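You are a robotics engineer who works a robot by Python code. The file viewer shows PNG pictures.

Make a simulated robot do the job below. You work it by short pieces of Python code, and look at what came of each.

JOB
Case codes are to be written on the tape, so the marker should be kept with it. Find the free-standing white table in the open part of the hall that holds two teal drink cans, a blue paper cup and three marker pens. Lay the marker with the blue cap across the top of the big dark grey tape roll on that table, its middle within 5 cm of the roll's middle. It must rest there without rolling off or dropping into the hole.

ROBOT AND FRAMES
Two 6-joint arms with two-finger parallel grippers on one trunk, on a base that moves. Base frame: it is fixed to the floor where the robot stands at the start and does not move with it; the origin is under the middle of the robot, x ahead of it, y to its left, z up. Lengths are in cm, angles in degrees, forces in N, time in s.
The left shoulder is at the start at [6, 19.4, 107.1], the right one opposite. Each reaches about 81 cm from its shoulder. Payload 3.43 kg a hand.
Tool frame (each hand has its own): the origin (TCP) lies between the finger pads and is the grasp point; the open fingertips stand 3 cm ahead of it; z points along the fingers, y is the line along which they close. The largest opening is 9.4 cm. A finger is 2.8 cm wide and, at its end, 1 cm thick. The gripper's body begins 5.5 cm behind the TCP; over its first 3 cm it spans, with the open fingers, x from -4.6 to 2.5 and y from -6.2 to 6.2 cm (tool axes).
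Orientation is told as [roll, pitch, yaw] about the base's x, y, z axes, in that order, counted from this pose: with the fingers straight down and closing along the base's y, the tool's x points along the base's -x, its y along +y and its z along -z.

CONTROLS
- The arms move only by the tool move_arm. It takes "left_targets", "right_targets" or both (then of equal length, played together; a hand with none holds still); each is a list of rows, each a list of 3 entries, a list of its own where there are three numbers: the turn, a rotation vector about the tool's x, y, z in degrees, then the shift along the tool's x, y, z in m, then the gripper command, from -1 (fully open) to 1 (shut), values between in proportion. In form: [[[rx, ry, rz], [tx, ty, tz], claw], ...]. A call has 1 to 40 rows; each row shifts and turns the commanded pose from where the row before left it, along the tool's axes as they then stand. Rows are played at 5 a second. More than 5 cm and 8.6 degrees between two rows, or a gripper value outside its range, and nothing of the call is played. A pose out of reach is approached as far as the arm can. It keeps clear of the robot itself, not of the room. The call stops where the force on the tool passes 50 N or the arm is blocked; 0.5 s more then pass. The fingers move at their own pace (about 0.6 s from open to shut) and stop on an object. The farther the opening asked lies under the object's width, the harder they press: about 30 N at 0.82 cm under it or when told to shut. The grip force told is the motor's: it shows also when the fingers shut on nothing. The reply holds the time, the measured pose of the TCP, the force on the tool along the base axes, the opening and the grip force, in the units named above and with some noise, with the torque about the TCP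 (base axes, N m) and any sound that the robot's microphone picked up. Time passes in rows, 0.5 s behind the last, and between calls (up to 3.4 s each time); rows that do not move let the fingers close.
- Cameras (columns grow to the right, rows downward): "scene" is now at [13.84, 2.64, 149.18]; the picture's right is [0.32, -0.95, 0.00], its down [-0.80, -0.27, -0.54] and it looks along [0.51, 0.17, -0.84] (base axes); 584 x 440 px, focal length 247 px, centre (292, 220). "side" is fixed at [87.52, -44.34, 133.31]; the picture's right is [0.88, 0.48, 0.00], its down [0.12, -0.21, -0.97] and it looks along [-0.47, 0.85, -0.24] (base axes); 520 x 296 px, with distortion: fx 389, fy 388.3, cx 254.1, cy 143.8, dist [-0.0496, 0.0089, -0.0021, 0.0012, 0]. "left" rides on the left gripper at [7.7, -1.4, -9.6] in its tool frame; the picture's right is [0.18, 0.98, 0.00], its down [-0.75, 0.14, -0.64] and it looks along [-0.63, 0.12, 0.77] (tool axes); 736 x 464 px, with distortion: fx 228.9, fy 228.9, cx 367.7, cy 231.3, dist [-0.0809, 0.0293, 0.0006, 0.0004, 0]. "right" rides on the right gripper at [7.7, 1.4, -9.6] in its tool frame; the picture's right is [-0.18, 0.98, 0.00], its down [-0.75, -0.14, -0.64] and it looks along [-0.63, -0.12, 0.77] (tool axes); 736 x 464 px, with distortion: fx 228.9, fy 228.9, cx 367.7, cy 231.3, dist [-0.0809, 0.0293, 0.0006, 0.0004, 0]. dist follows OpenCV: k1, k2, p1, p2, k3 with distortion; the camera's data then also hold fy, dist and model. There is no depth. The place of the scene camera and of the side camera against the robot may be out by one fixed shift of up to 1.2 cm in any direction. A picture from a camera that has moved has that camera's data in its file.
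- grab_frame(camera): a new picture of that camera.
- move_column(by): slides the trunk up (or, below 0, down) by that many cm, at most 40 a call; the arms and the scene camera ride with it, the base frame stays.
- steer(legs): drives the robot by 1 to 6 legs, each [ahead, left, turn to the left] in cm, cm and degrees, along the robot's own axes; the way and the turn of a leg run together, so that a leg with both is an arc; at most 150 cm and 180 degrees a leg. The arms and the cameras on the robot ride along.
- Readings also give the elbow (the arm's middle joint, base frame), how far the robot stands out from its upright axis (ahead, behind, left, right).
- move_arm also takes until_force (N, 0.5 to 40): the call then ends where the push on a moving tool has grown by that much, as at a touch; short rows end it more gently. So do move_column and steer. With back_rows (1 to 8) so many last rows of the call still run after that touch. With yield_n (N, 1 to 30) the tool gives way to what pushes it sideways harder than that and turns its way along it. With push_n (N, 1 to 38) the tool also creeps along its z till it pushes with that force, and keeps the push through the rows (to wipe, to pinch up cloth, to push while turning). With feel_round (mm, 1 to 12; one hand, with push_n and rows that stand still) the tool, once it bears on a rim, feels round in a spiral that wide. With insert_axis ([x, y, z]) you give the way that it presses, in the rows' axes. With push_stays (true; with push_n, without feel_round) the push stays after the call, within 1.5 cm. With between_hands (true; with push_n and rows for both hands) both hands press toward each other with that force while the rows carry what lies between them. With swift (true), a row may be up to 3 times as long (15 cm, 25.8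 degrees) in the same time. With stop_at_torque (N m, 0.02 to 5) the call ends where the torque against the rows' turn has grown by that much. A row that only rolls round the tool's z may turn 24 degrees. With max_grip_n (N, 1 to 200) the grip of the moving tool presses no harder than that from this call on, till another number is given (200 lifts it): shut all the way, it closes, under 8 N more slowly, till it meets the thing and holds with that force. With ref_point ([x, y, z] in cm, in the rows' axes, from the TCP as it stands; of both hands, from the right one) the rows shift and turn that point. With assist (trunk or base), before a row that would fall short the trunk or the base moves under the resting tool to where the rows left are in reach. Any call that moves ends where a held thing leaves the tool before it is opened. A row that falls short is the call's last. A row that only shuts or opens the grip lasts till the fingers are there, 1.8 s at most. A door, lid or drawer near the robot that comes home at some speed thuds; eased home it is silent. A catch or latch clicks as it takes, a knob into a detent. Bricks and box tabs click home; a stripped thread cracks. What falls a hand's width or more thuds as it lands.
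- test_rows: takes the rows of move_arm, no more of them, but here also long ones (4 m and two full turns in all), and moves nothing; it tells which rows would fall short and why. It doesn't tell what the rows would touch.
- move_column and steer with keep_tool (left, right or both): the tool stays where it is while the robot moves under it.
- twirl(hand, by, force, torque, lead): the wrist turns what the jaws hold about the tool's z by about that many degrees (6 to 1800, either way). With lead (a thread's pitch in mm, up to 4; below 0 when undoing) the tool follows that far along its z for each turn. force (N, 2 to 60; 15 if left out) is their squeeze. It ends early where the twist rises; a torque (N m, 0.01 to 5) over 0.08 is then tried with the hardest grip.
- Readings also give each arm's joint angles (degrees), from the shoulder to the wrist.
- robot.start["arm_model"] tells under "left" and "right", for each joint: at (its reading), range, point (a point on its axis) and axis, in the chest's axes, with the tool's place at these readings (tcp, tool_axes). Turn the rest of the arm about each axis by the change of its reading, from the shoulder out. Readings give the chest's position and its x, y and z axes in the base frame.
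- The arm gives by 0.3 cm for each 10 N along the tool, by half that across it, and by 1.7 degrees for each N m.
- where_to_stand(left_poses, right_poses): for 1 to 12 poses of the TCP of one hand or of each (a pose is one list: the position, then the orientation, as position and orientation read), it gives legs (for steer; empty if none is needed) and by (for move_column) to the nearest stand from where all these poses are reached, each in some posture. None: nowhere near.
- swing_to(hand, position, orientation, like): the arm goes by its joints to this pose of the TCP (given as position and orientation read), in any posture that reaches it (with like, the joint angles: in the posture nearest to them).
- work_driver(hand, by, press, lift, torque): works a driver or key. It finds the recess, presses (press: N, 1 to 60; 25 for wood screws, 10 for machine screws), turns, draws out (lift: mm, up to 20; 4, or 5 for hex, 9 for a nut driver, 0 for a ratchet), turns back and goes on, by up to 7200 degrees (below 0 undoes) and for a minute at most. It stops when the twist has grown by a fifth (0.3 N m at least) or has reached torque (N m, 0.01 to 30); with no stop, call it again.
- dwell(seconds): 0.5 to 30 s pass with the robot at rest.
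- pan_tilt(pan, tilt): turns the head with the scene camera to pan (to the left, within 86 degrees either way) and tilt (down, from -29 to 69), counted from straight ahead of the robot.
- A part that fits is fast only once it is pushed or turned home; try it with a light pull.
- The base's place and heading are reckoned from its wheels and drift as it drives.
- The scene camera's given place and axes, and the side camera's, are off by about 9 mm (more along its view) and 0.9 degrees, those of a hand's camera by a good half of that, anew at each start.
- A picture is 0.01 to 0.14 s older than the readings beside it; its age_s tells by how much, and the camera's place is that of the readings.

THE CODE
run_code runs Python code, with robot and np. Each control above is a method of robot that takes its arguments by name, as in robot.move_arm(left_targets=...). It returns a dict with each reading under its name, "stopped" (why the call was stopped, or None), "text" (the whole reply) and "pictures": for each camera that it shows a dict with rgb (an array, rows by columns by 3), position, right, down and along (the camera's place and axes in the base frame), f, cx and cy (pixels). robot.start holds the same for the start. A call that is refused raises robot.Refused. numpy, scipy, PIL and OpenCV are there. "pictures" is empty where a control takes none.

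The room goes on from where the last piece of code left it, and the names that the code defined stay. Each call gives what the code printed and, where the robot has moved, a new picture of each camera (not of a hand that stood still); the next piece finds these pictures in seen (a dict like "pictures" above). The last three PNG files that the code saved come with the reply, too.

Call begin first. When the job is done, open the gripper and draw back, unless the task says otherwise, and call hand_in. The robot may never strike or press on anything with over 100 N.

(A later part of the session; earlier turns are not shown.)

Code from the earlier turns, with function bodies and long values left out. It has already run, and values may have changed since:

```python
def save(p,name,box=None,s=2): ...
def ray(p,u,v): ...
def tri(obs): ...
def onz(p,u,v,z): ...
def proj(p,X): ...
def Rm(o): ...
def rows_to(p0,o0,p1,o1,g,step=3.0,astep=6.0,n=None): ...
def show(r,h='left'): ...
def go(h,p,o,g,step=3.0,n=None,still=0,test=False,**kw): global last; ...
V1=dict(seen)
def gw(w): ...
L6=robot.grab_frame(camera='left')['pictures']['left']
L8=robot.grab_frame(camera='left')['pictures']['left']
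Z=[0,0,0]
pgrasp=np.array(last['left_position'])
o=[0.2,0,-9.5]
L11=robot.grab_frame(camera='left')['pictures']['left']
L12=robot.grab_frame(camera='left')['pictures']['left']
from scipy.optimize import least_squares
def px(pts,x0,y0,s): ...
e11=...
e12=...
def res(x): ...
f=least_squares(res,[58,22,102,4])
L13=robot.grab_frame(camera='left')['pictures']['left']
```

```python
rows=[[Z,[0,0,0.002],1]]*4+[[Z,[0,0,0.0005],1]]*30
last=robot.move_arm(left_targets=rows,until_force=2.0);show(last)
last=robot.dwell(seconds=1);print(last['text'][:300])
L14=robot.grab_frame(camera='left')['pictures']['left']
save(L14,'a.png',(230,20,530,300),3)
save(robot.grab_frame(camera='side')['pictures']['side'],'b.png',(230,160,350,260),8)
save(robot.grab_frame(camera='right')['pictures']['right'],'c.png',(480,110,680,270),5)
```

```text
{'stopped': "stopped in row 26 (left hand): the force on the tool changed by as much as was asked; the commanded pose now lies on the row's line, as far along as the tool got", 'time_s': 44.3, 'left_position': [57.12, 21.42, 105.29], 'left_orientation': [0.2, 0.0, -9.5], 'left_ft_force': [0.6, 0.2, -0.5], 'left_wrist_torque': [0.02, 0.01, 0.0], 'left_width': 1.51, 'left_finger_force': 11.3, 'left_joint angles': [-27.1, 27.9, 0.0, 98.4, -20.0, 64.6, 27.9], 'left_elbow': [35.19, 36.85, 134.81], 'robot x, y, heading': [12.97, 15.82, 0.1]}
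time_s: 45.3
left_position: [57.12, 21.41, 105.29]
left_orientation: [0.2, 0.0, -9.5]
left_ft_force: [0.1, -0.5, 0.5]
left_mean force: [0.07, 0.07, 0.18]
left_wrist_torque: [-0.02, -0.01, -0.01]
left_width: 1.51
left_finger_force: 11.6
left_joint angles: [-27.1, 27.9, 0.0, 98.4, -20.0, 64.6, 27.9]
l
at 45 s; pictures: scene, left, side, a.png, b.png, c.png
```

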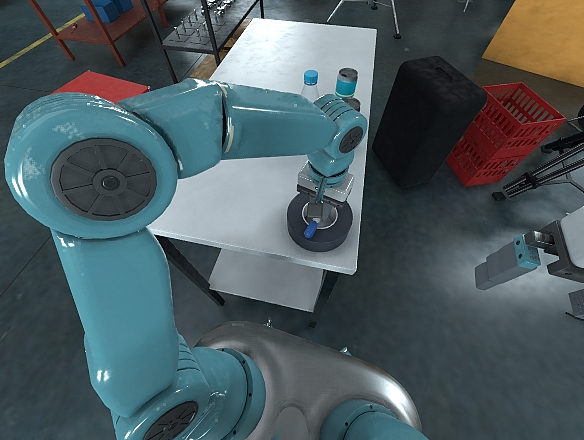

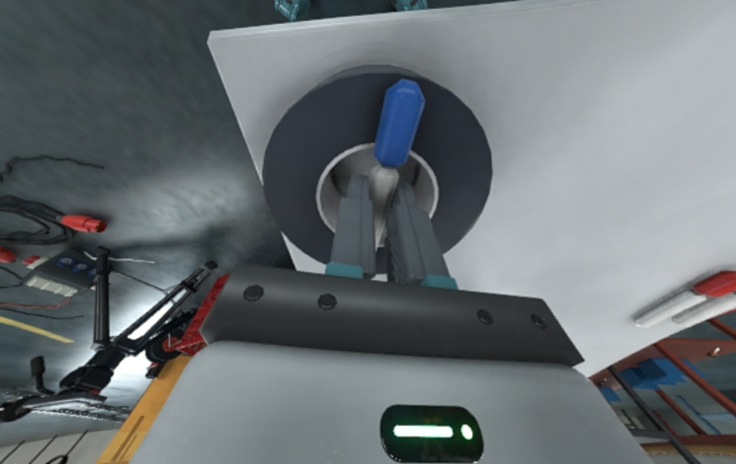

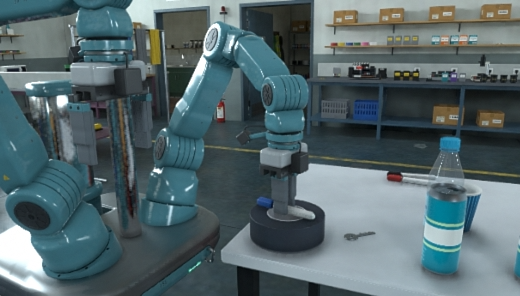

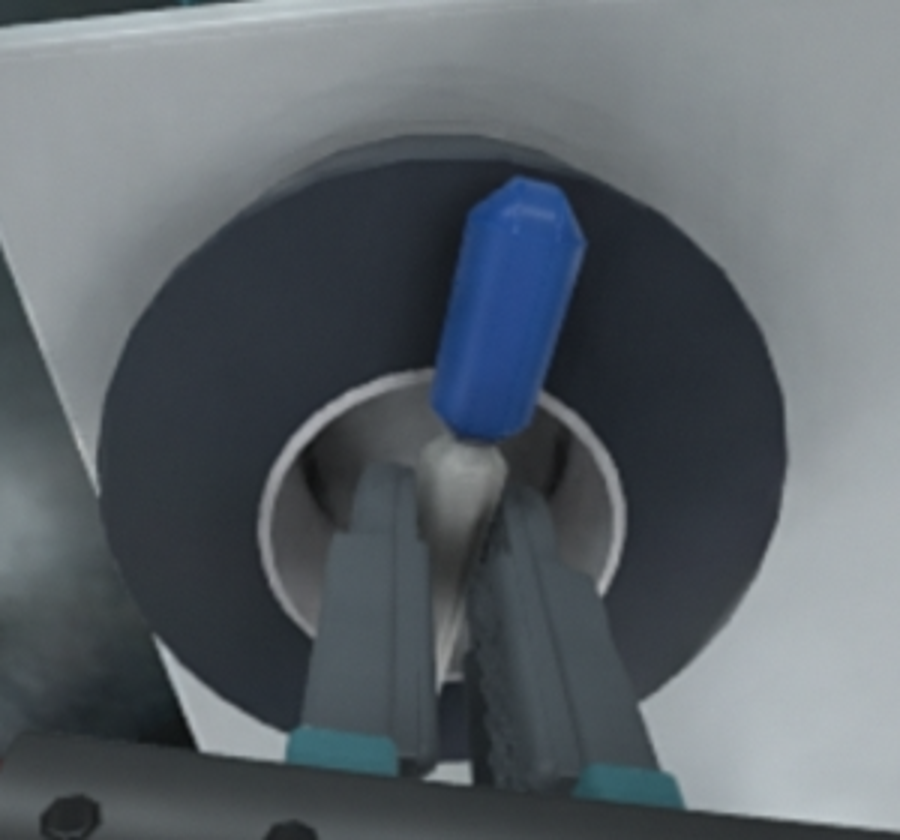

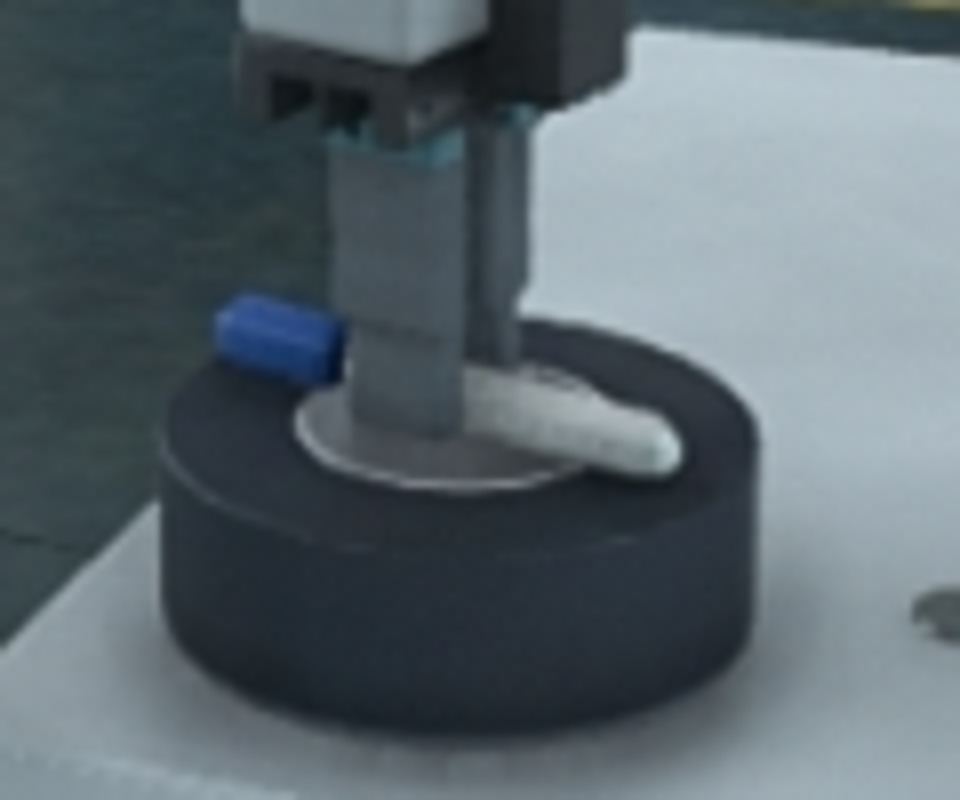

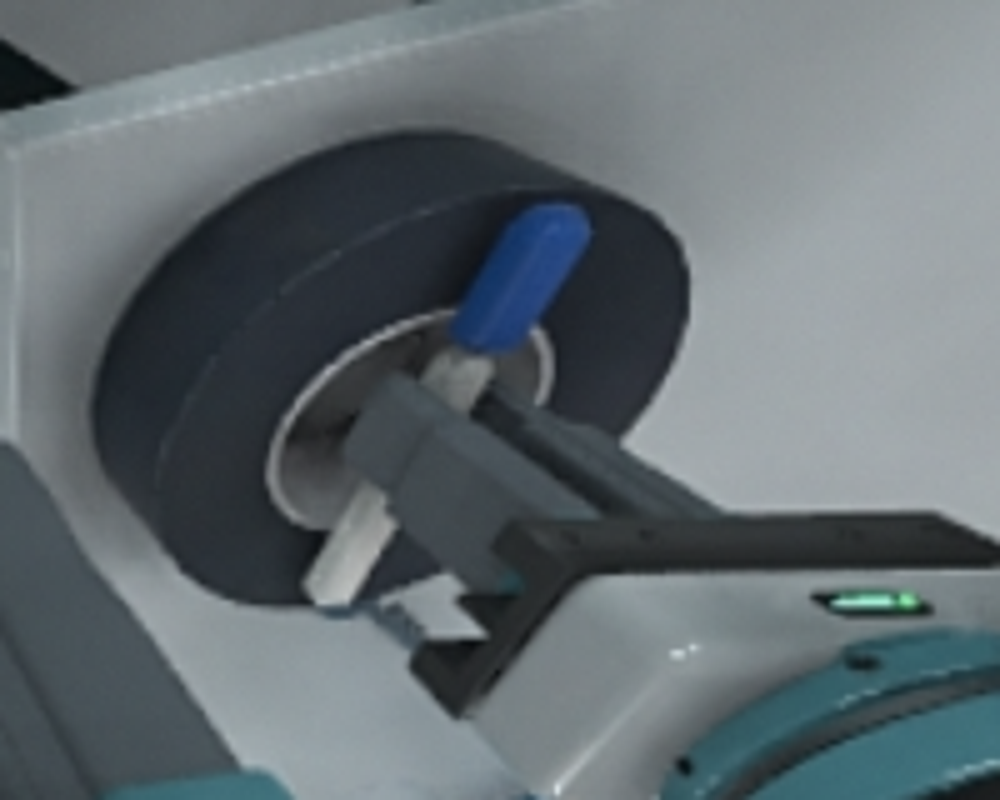

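```python
last=robot.move_arm(left_targets=[[Z,[0,0,0.0005],1]]+[[Z,Z,1]]*5);print(last['text'][:220])
```

```text
time_s: 46.6
left_position: [57.12, 21.41, 105.29]
left_orientation: [0.2, 0.0, -9.5]
left_ft_force: [-0.9, -0.8, -0.1]
left_mean force: [-0.03, 0.19, 0.06]
left_wrist_torque: [0.0, -0.03, -0.02]
left_width: 1.51
left_fi
at 47 s; pictures: scene, side
```

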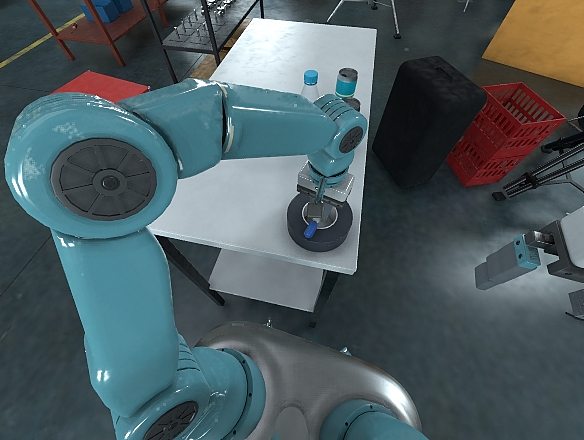

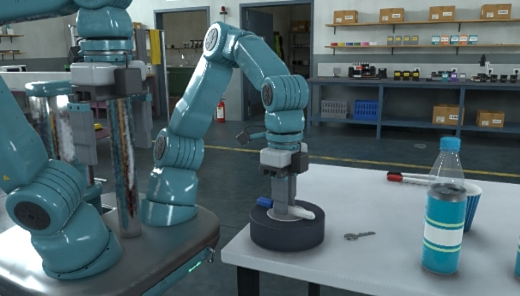

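```python
for i in range(8):
    last=robot.move_arm(left_targets=[[Z,[0,0,0.0005],1]]+[[Z,Z,1]]*5)
    print(i,last['left_position'],last['left_mean force'],last['left_wrist_torque'],last['left_width'])
    if last['left_mean force'][2]>0.6: break
L15=robot.grab_frame(camera='left')['pictures']['left']
save(L15,'a.png',(230,20,530,300),3)
```

```text
0 [57.12, 21.42, 105.29] [-0.15, 0.35, 2.72] [0.0, 0.02, -0.01] 1.51
at 48 s; pictures: scene, side, a.png
```

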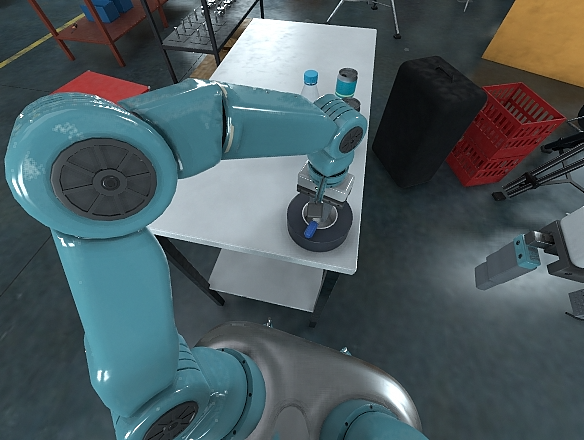

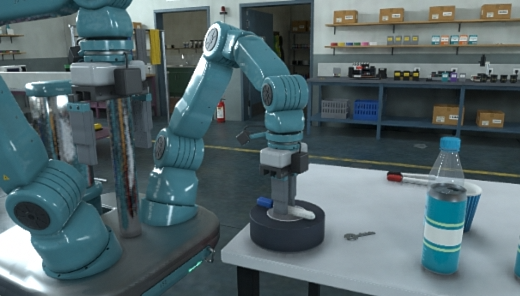

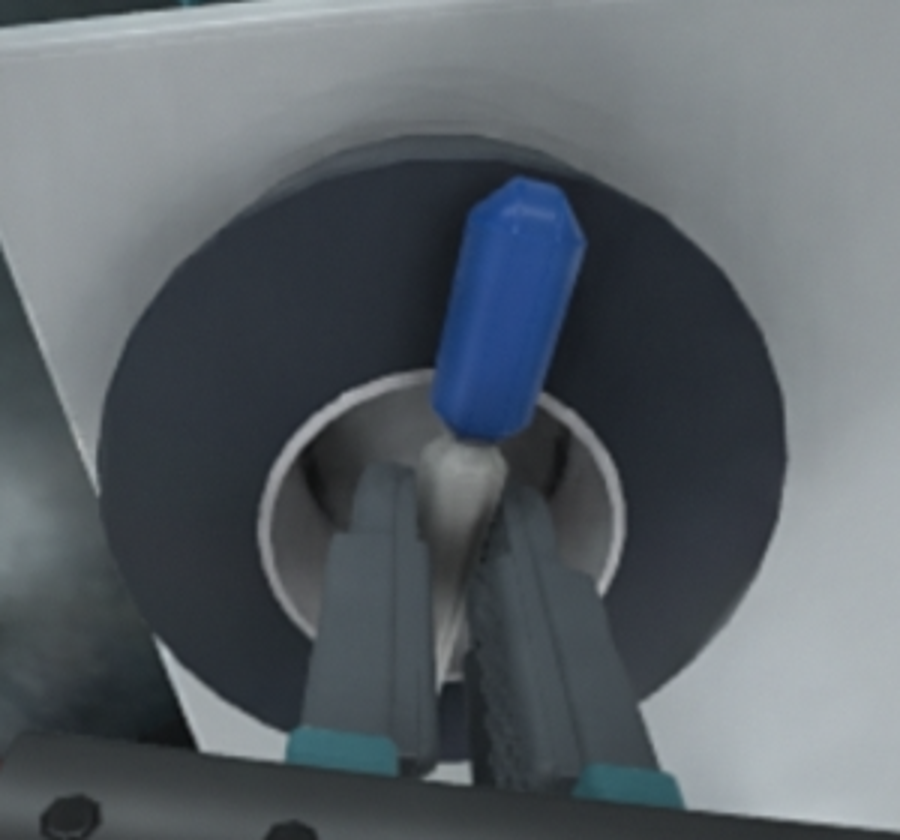

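```python
last=robot.move_arm(left_targets=[[Z,[0,0,-0.0004],1]]+[[Z,Z,1]]*4,max_grip_n=4);print(last['left_mean force'],last['left_width'],last['left_finger_force'])
last=robot.move_arm(left_targets=[[Z,Z,gw(w)] for w in (1.4,1.55,1.7,1.85,2.0,2.15,2.3)]+[[Z,Z,gw(2.3)]]*5);show(last)
L16=robot.grab_frame(camera='left')['pictures']['left']
save(L16,'a.png',(230,20,530,300),3)
save(robot.grab_frame(camera='side')['pictures']['side'],'b.png',(230,160,350,260),8)
```

```text
[0.1, -0.04, 2.48] 1.59 4.1
{'stopped': None, 'time_s': 52.0, 'left_position': [57.1, 21.52, 105.19], 'left_orientation': [0.2, 0.0, -9.5], 'left_ft_force': [-0.2, -0.2, 0.8], 'left_wrist_torque': [-0.01, 0.03, 0.0], 'left_width': 2.34, 'left_finger_force': 0.0, 'left_joint angles': [-27.0, 27.9, 0.0, 98.5, -20.0, 64.5, 27.9], 'left_elbow': [34.97, 36.69, 134.85], 'robot x, y, heading': [12.97, 15.82, 0.1]}
at 52 s; pictures: scene, left, side, a.png, b.png
```

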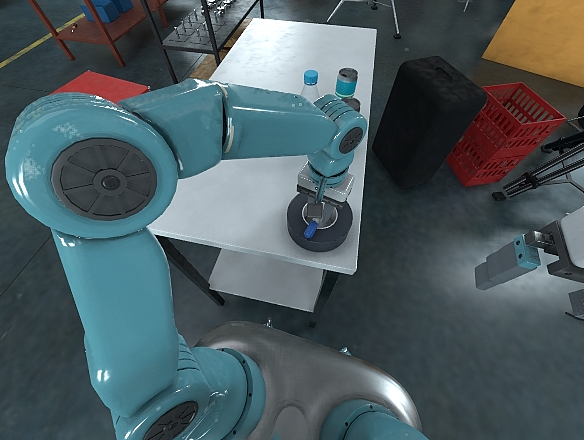

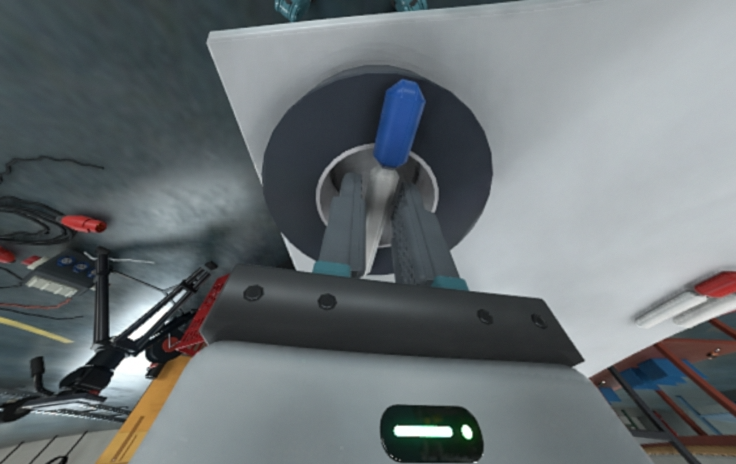

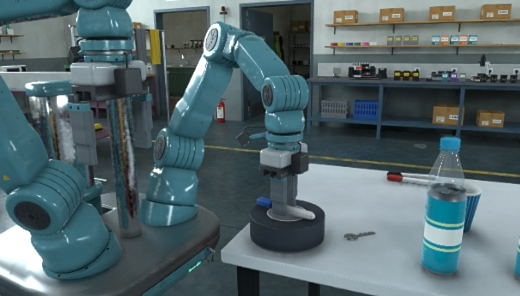

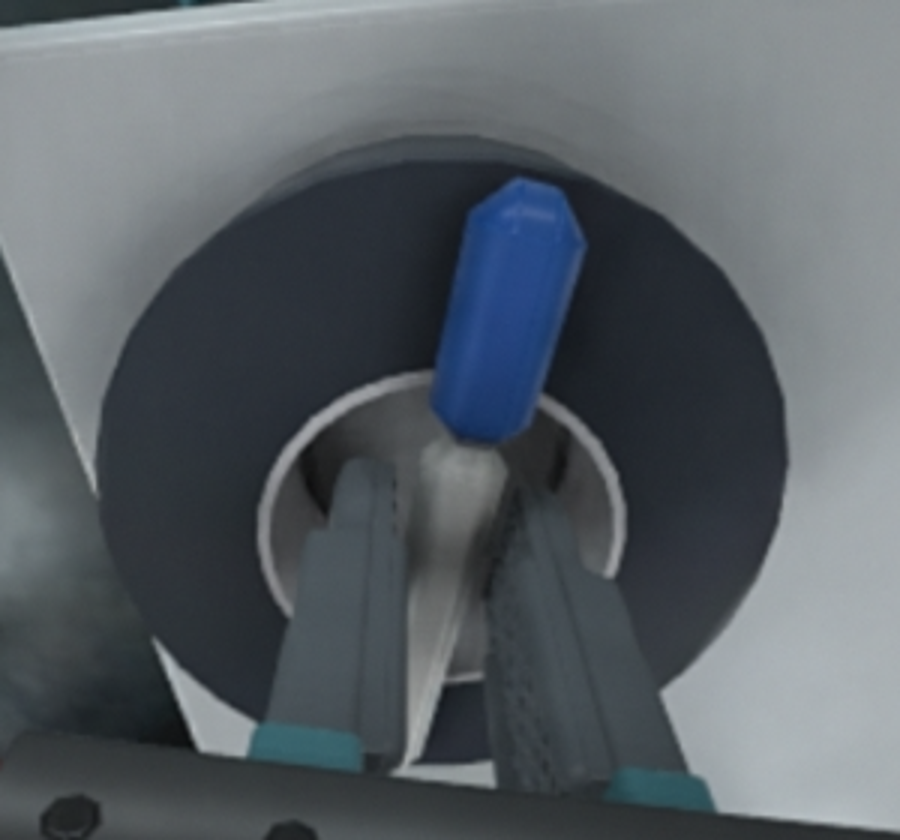

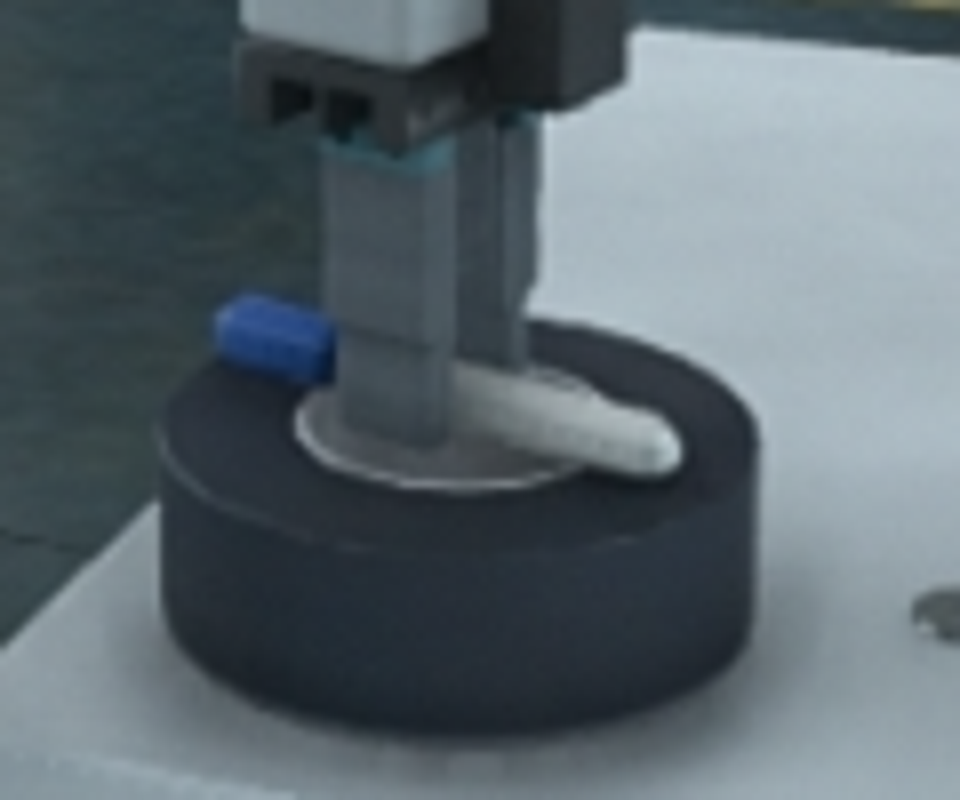

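```python
last=robot.move_arm(left_targets=[[Z,Z,gw(2.9)],[Z,Z,gw(3.5)],[Z,Z,gw(3.5)],[Z,Z,gw(3.5)]]+[[Z,[0,0,-0.005],gw(3.5)]]*6+[[Z,[0,0,-0.01],gw(3.5)]]*2+[[Z,[0,0,-0.01],-1]]*3+[[Z,Z,-1]]*3,max_grip_n=200);show(last)
L17=robot.grab_frame(camera='left')['pictures']['left']
last=robot.dwell(seconds=8)
L18=robot.grab_frame(camera='left')['pictures']['left']
save(L17,'a.png',(260,20,480,240),4)
save(L18,'b.png',(260,20,480,240),4)
save(robot.grab_frame(camera='side')['pictures']['side'],'c.png',(230,160,350,260),8)
```

```text
{'stopped': None, 'time_s': 56.0, 'left_position': [57.08, 21.36, 113.38], 'left_orientation': [0.2, 0.0, -9.5], 'left_ft_force': [0.6, -0.5, -0.2], 'left_wrist_torque': [-0.01, 0.0, -0.02], 'left_width': 9.34, 'left_finger_force': 0.1, 'left_joint angles': [-30.3, 25.1, 0.0, 86.7, -17.7, 79.3, 25.7], 'left_elbow': [33.36, 36.71, 135.54], 'robot x, y, heading': [12.97, 15.82, 0.1]}
at 64 s; pictures: scene, left, side, a.png, b.png, c.png
```

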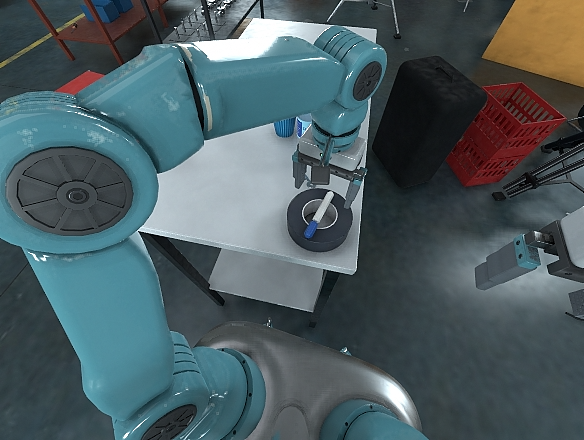

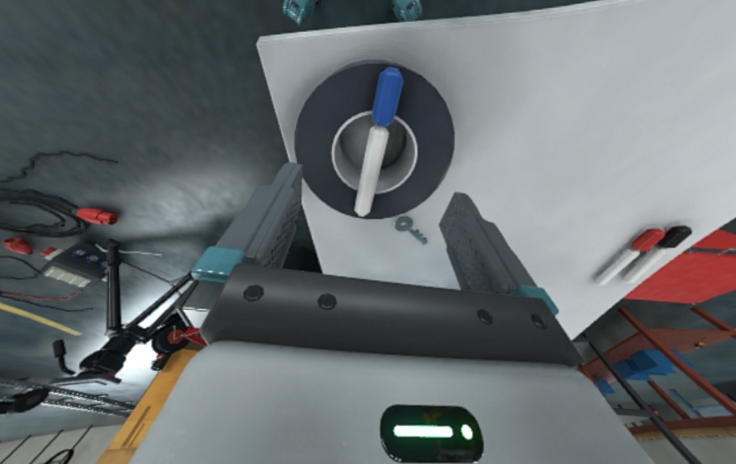

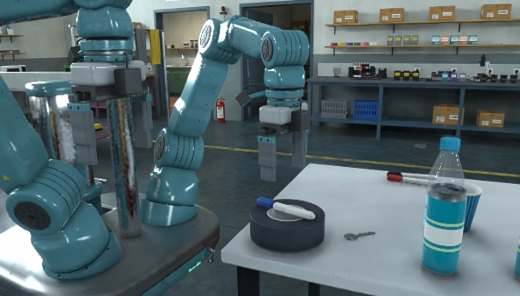

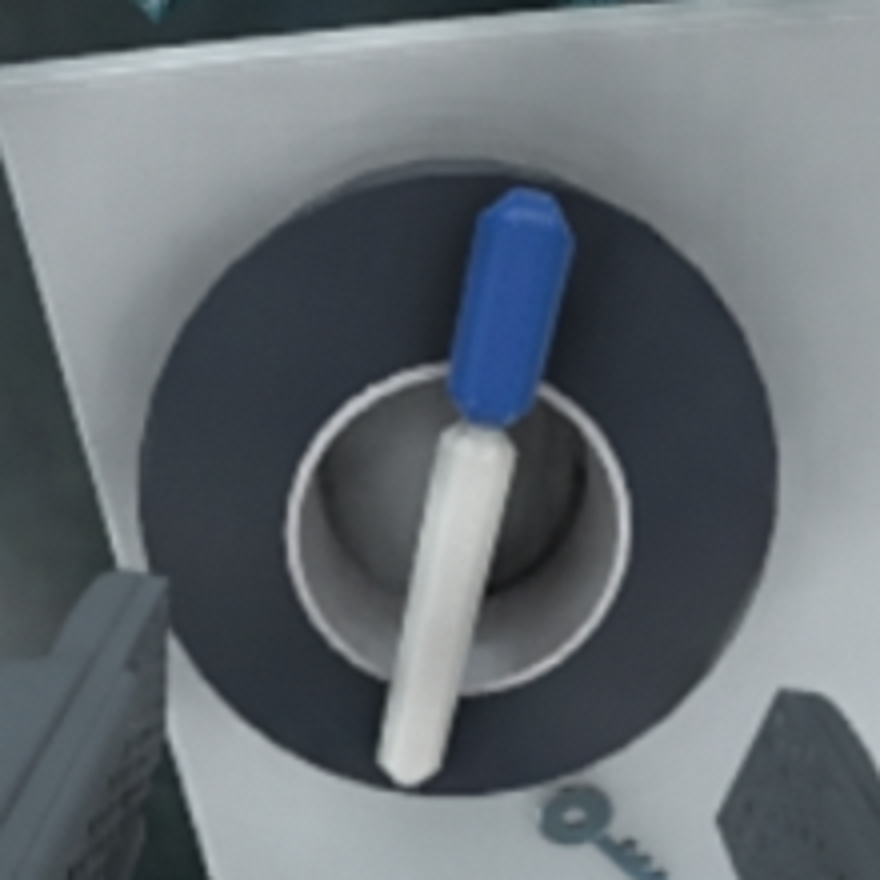

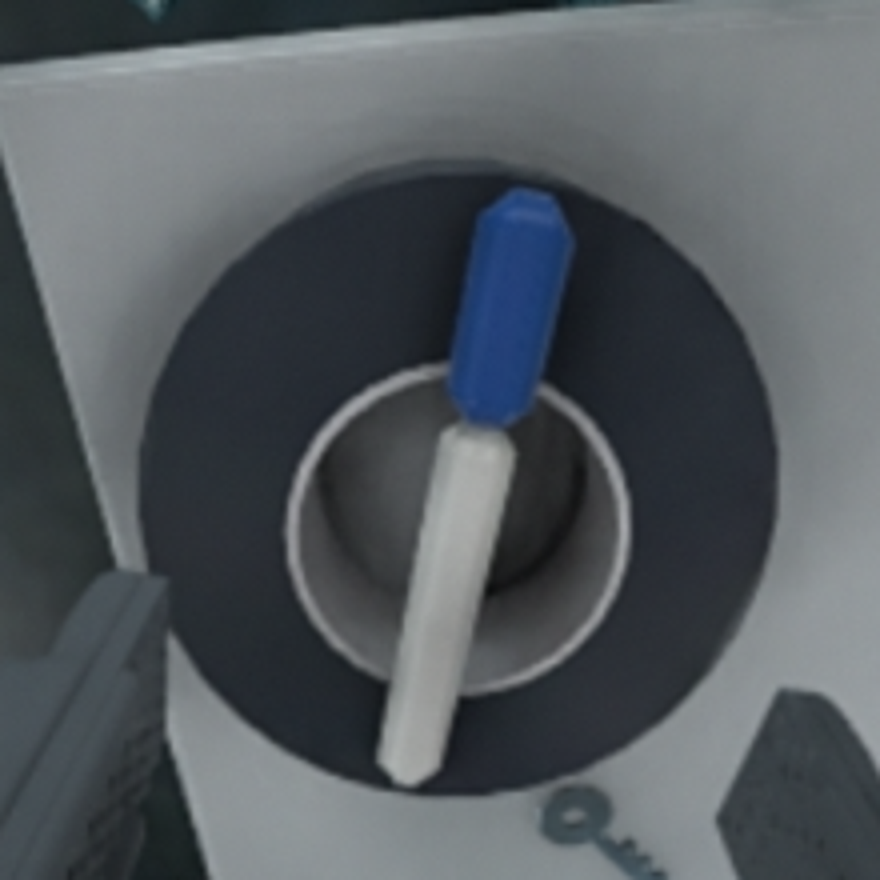

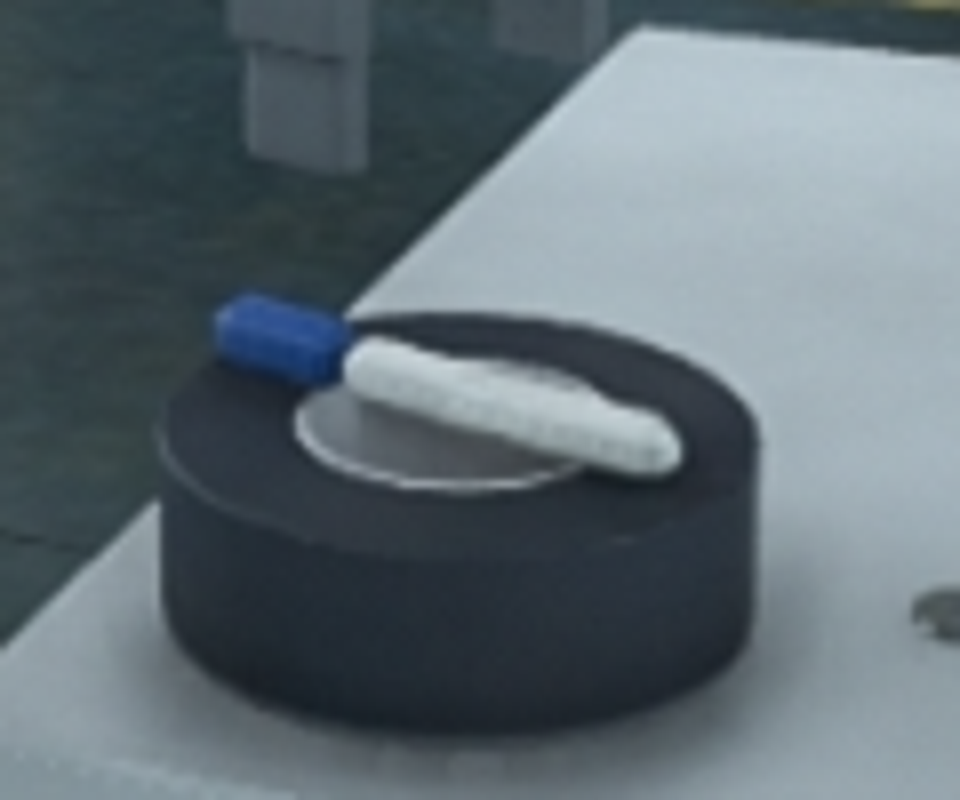

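```python
(c1,c2)=px([(528,190),(408,783)],260,20,4)
mm=(onz(L18,*c1,102.9)+onz(L18,*c2,102.9))/2
ring=np.array([onz(L18,*uv,102.1) for uv in px([(286,528),(632,520),(440,362),(470,696),(335,408),(585,640),(575,400),(335,645)],260,20,4)])
ff=least_squares(lambda x:np.hypot(ring[:,0]-x[0],ring[:,1]-x[1])-x[2],[57,22,4])
print(mm,ff.x,np.linalg.norm(mm[:2]-ff.x[:2]))
go('left',[55,26,122],[0,0,-9],-1,step=2.5)
go('left',[42,46,126],[0,0,0],-1,step=3,still=2)
last=robot.dwell(seconds=5)
save(robot.grab_frame(camera='scene')['pictures']['scene'],'a.png',(140,50,400,280),4)
save(V1['scene'],'b.png',(140,50,400,280),4)
```

```text
[ 57.09  22.08 102.9 ] [57.487533   22.17213391  4.05256898] 0.40807002582912794
{'stopped': None, 'time_s': 65.5, 'left_position': [55.23, 26.28, 121.81], 'left_orientation': [0.1, 0.0, -9.1], 'left_ft_force': [0.9, -1.2, 0.2], 'left_wrist_torque': [0.02, 0.02, 0.01], 'left_width': 9.34, 'left_finger_force': 0.0, 'left_joint angles': [-29.8, 18.1, 0.0, 77.6, -17.5, 94.5, 20.8], 'left_elbow': [30.52, 39.07, 136.56], 'robot x, y, heading': [12.97, 15.82, 0.1]}
{'stopped': None, 'time_s': 68.3, 'left_position': [41.87, 45.79, 126.01], 'left_orientation': [0.0, 0.5, 0.2], 'left_ft_force': [0.2, 0.6, -0.8], 'left_wrist_torque': [0.02, 0.02, 0.03], 'left_width': 9.34, 'left_finger_force': 0.1, 'left_joint angles': [-9.2, -13.1, 0.0, 92.1, -20.3, 103.8, 4.9], 'left_elbow': [15.4, 46.69, 136.76], 'robot x, y, heading': [12.97, 15.82, 0.1]}
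at 73 s; pictures: scene, left, side, a.png, b.png
```

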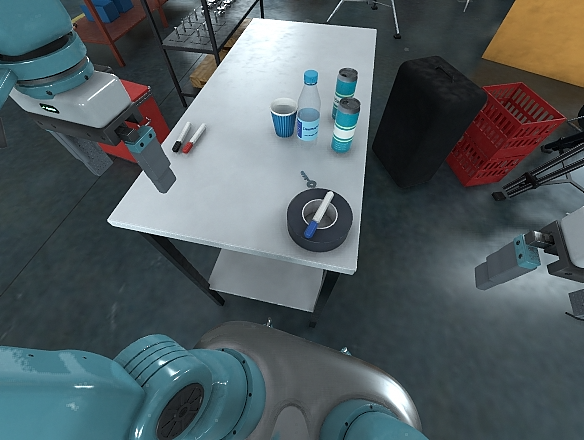

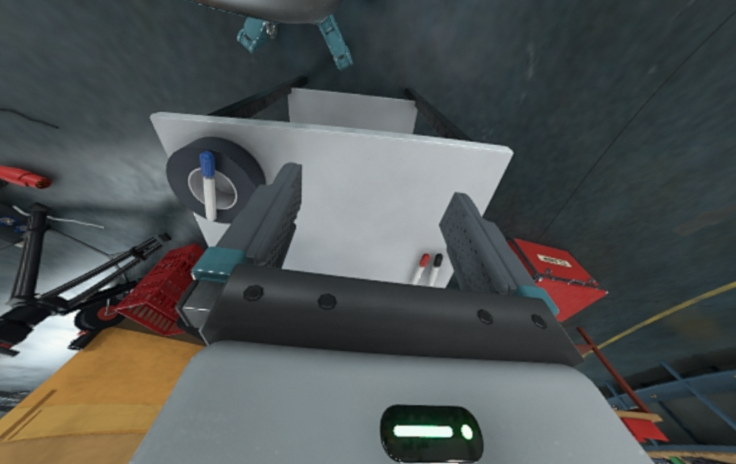

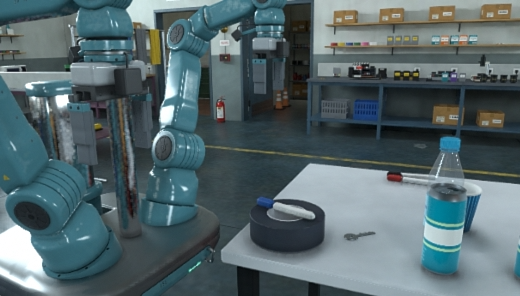

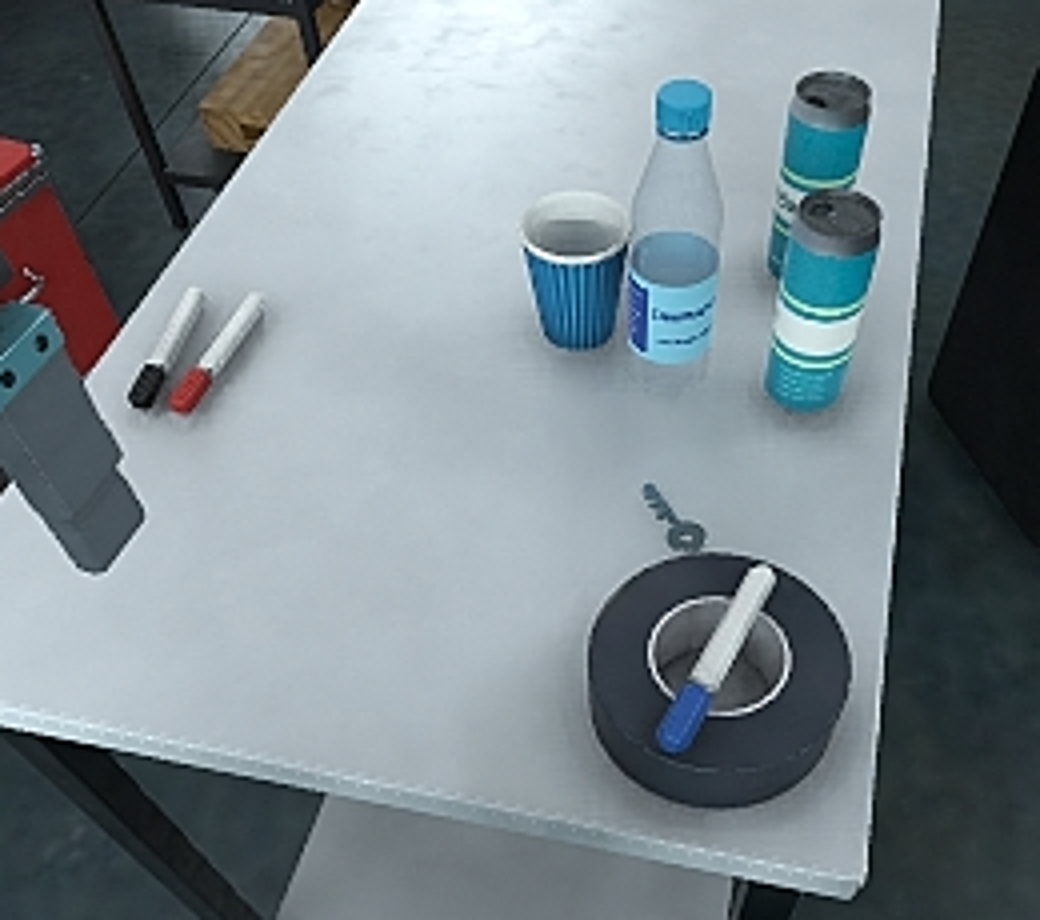

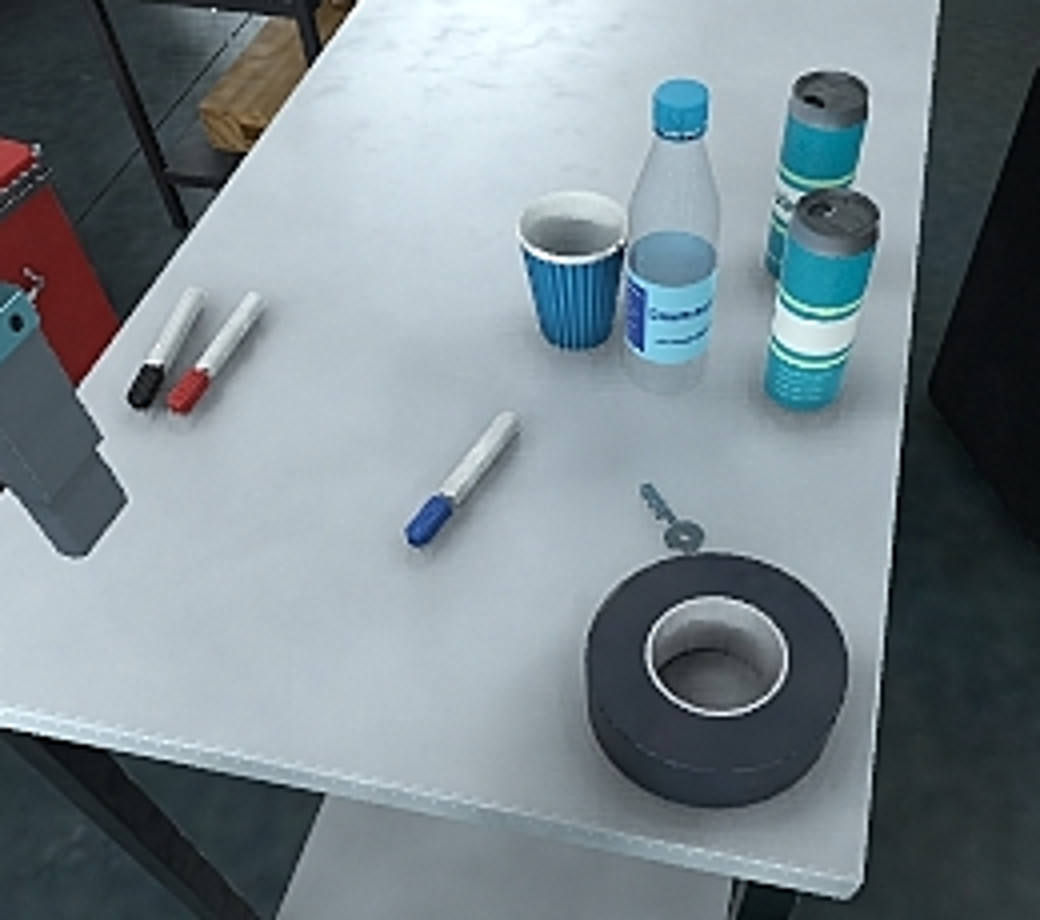

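Request:
hand_in()

```text
Handed in.
```

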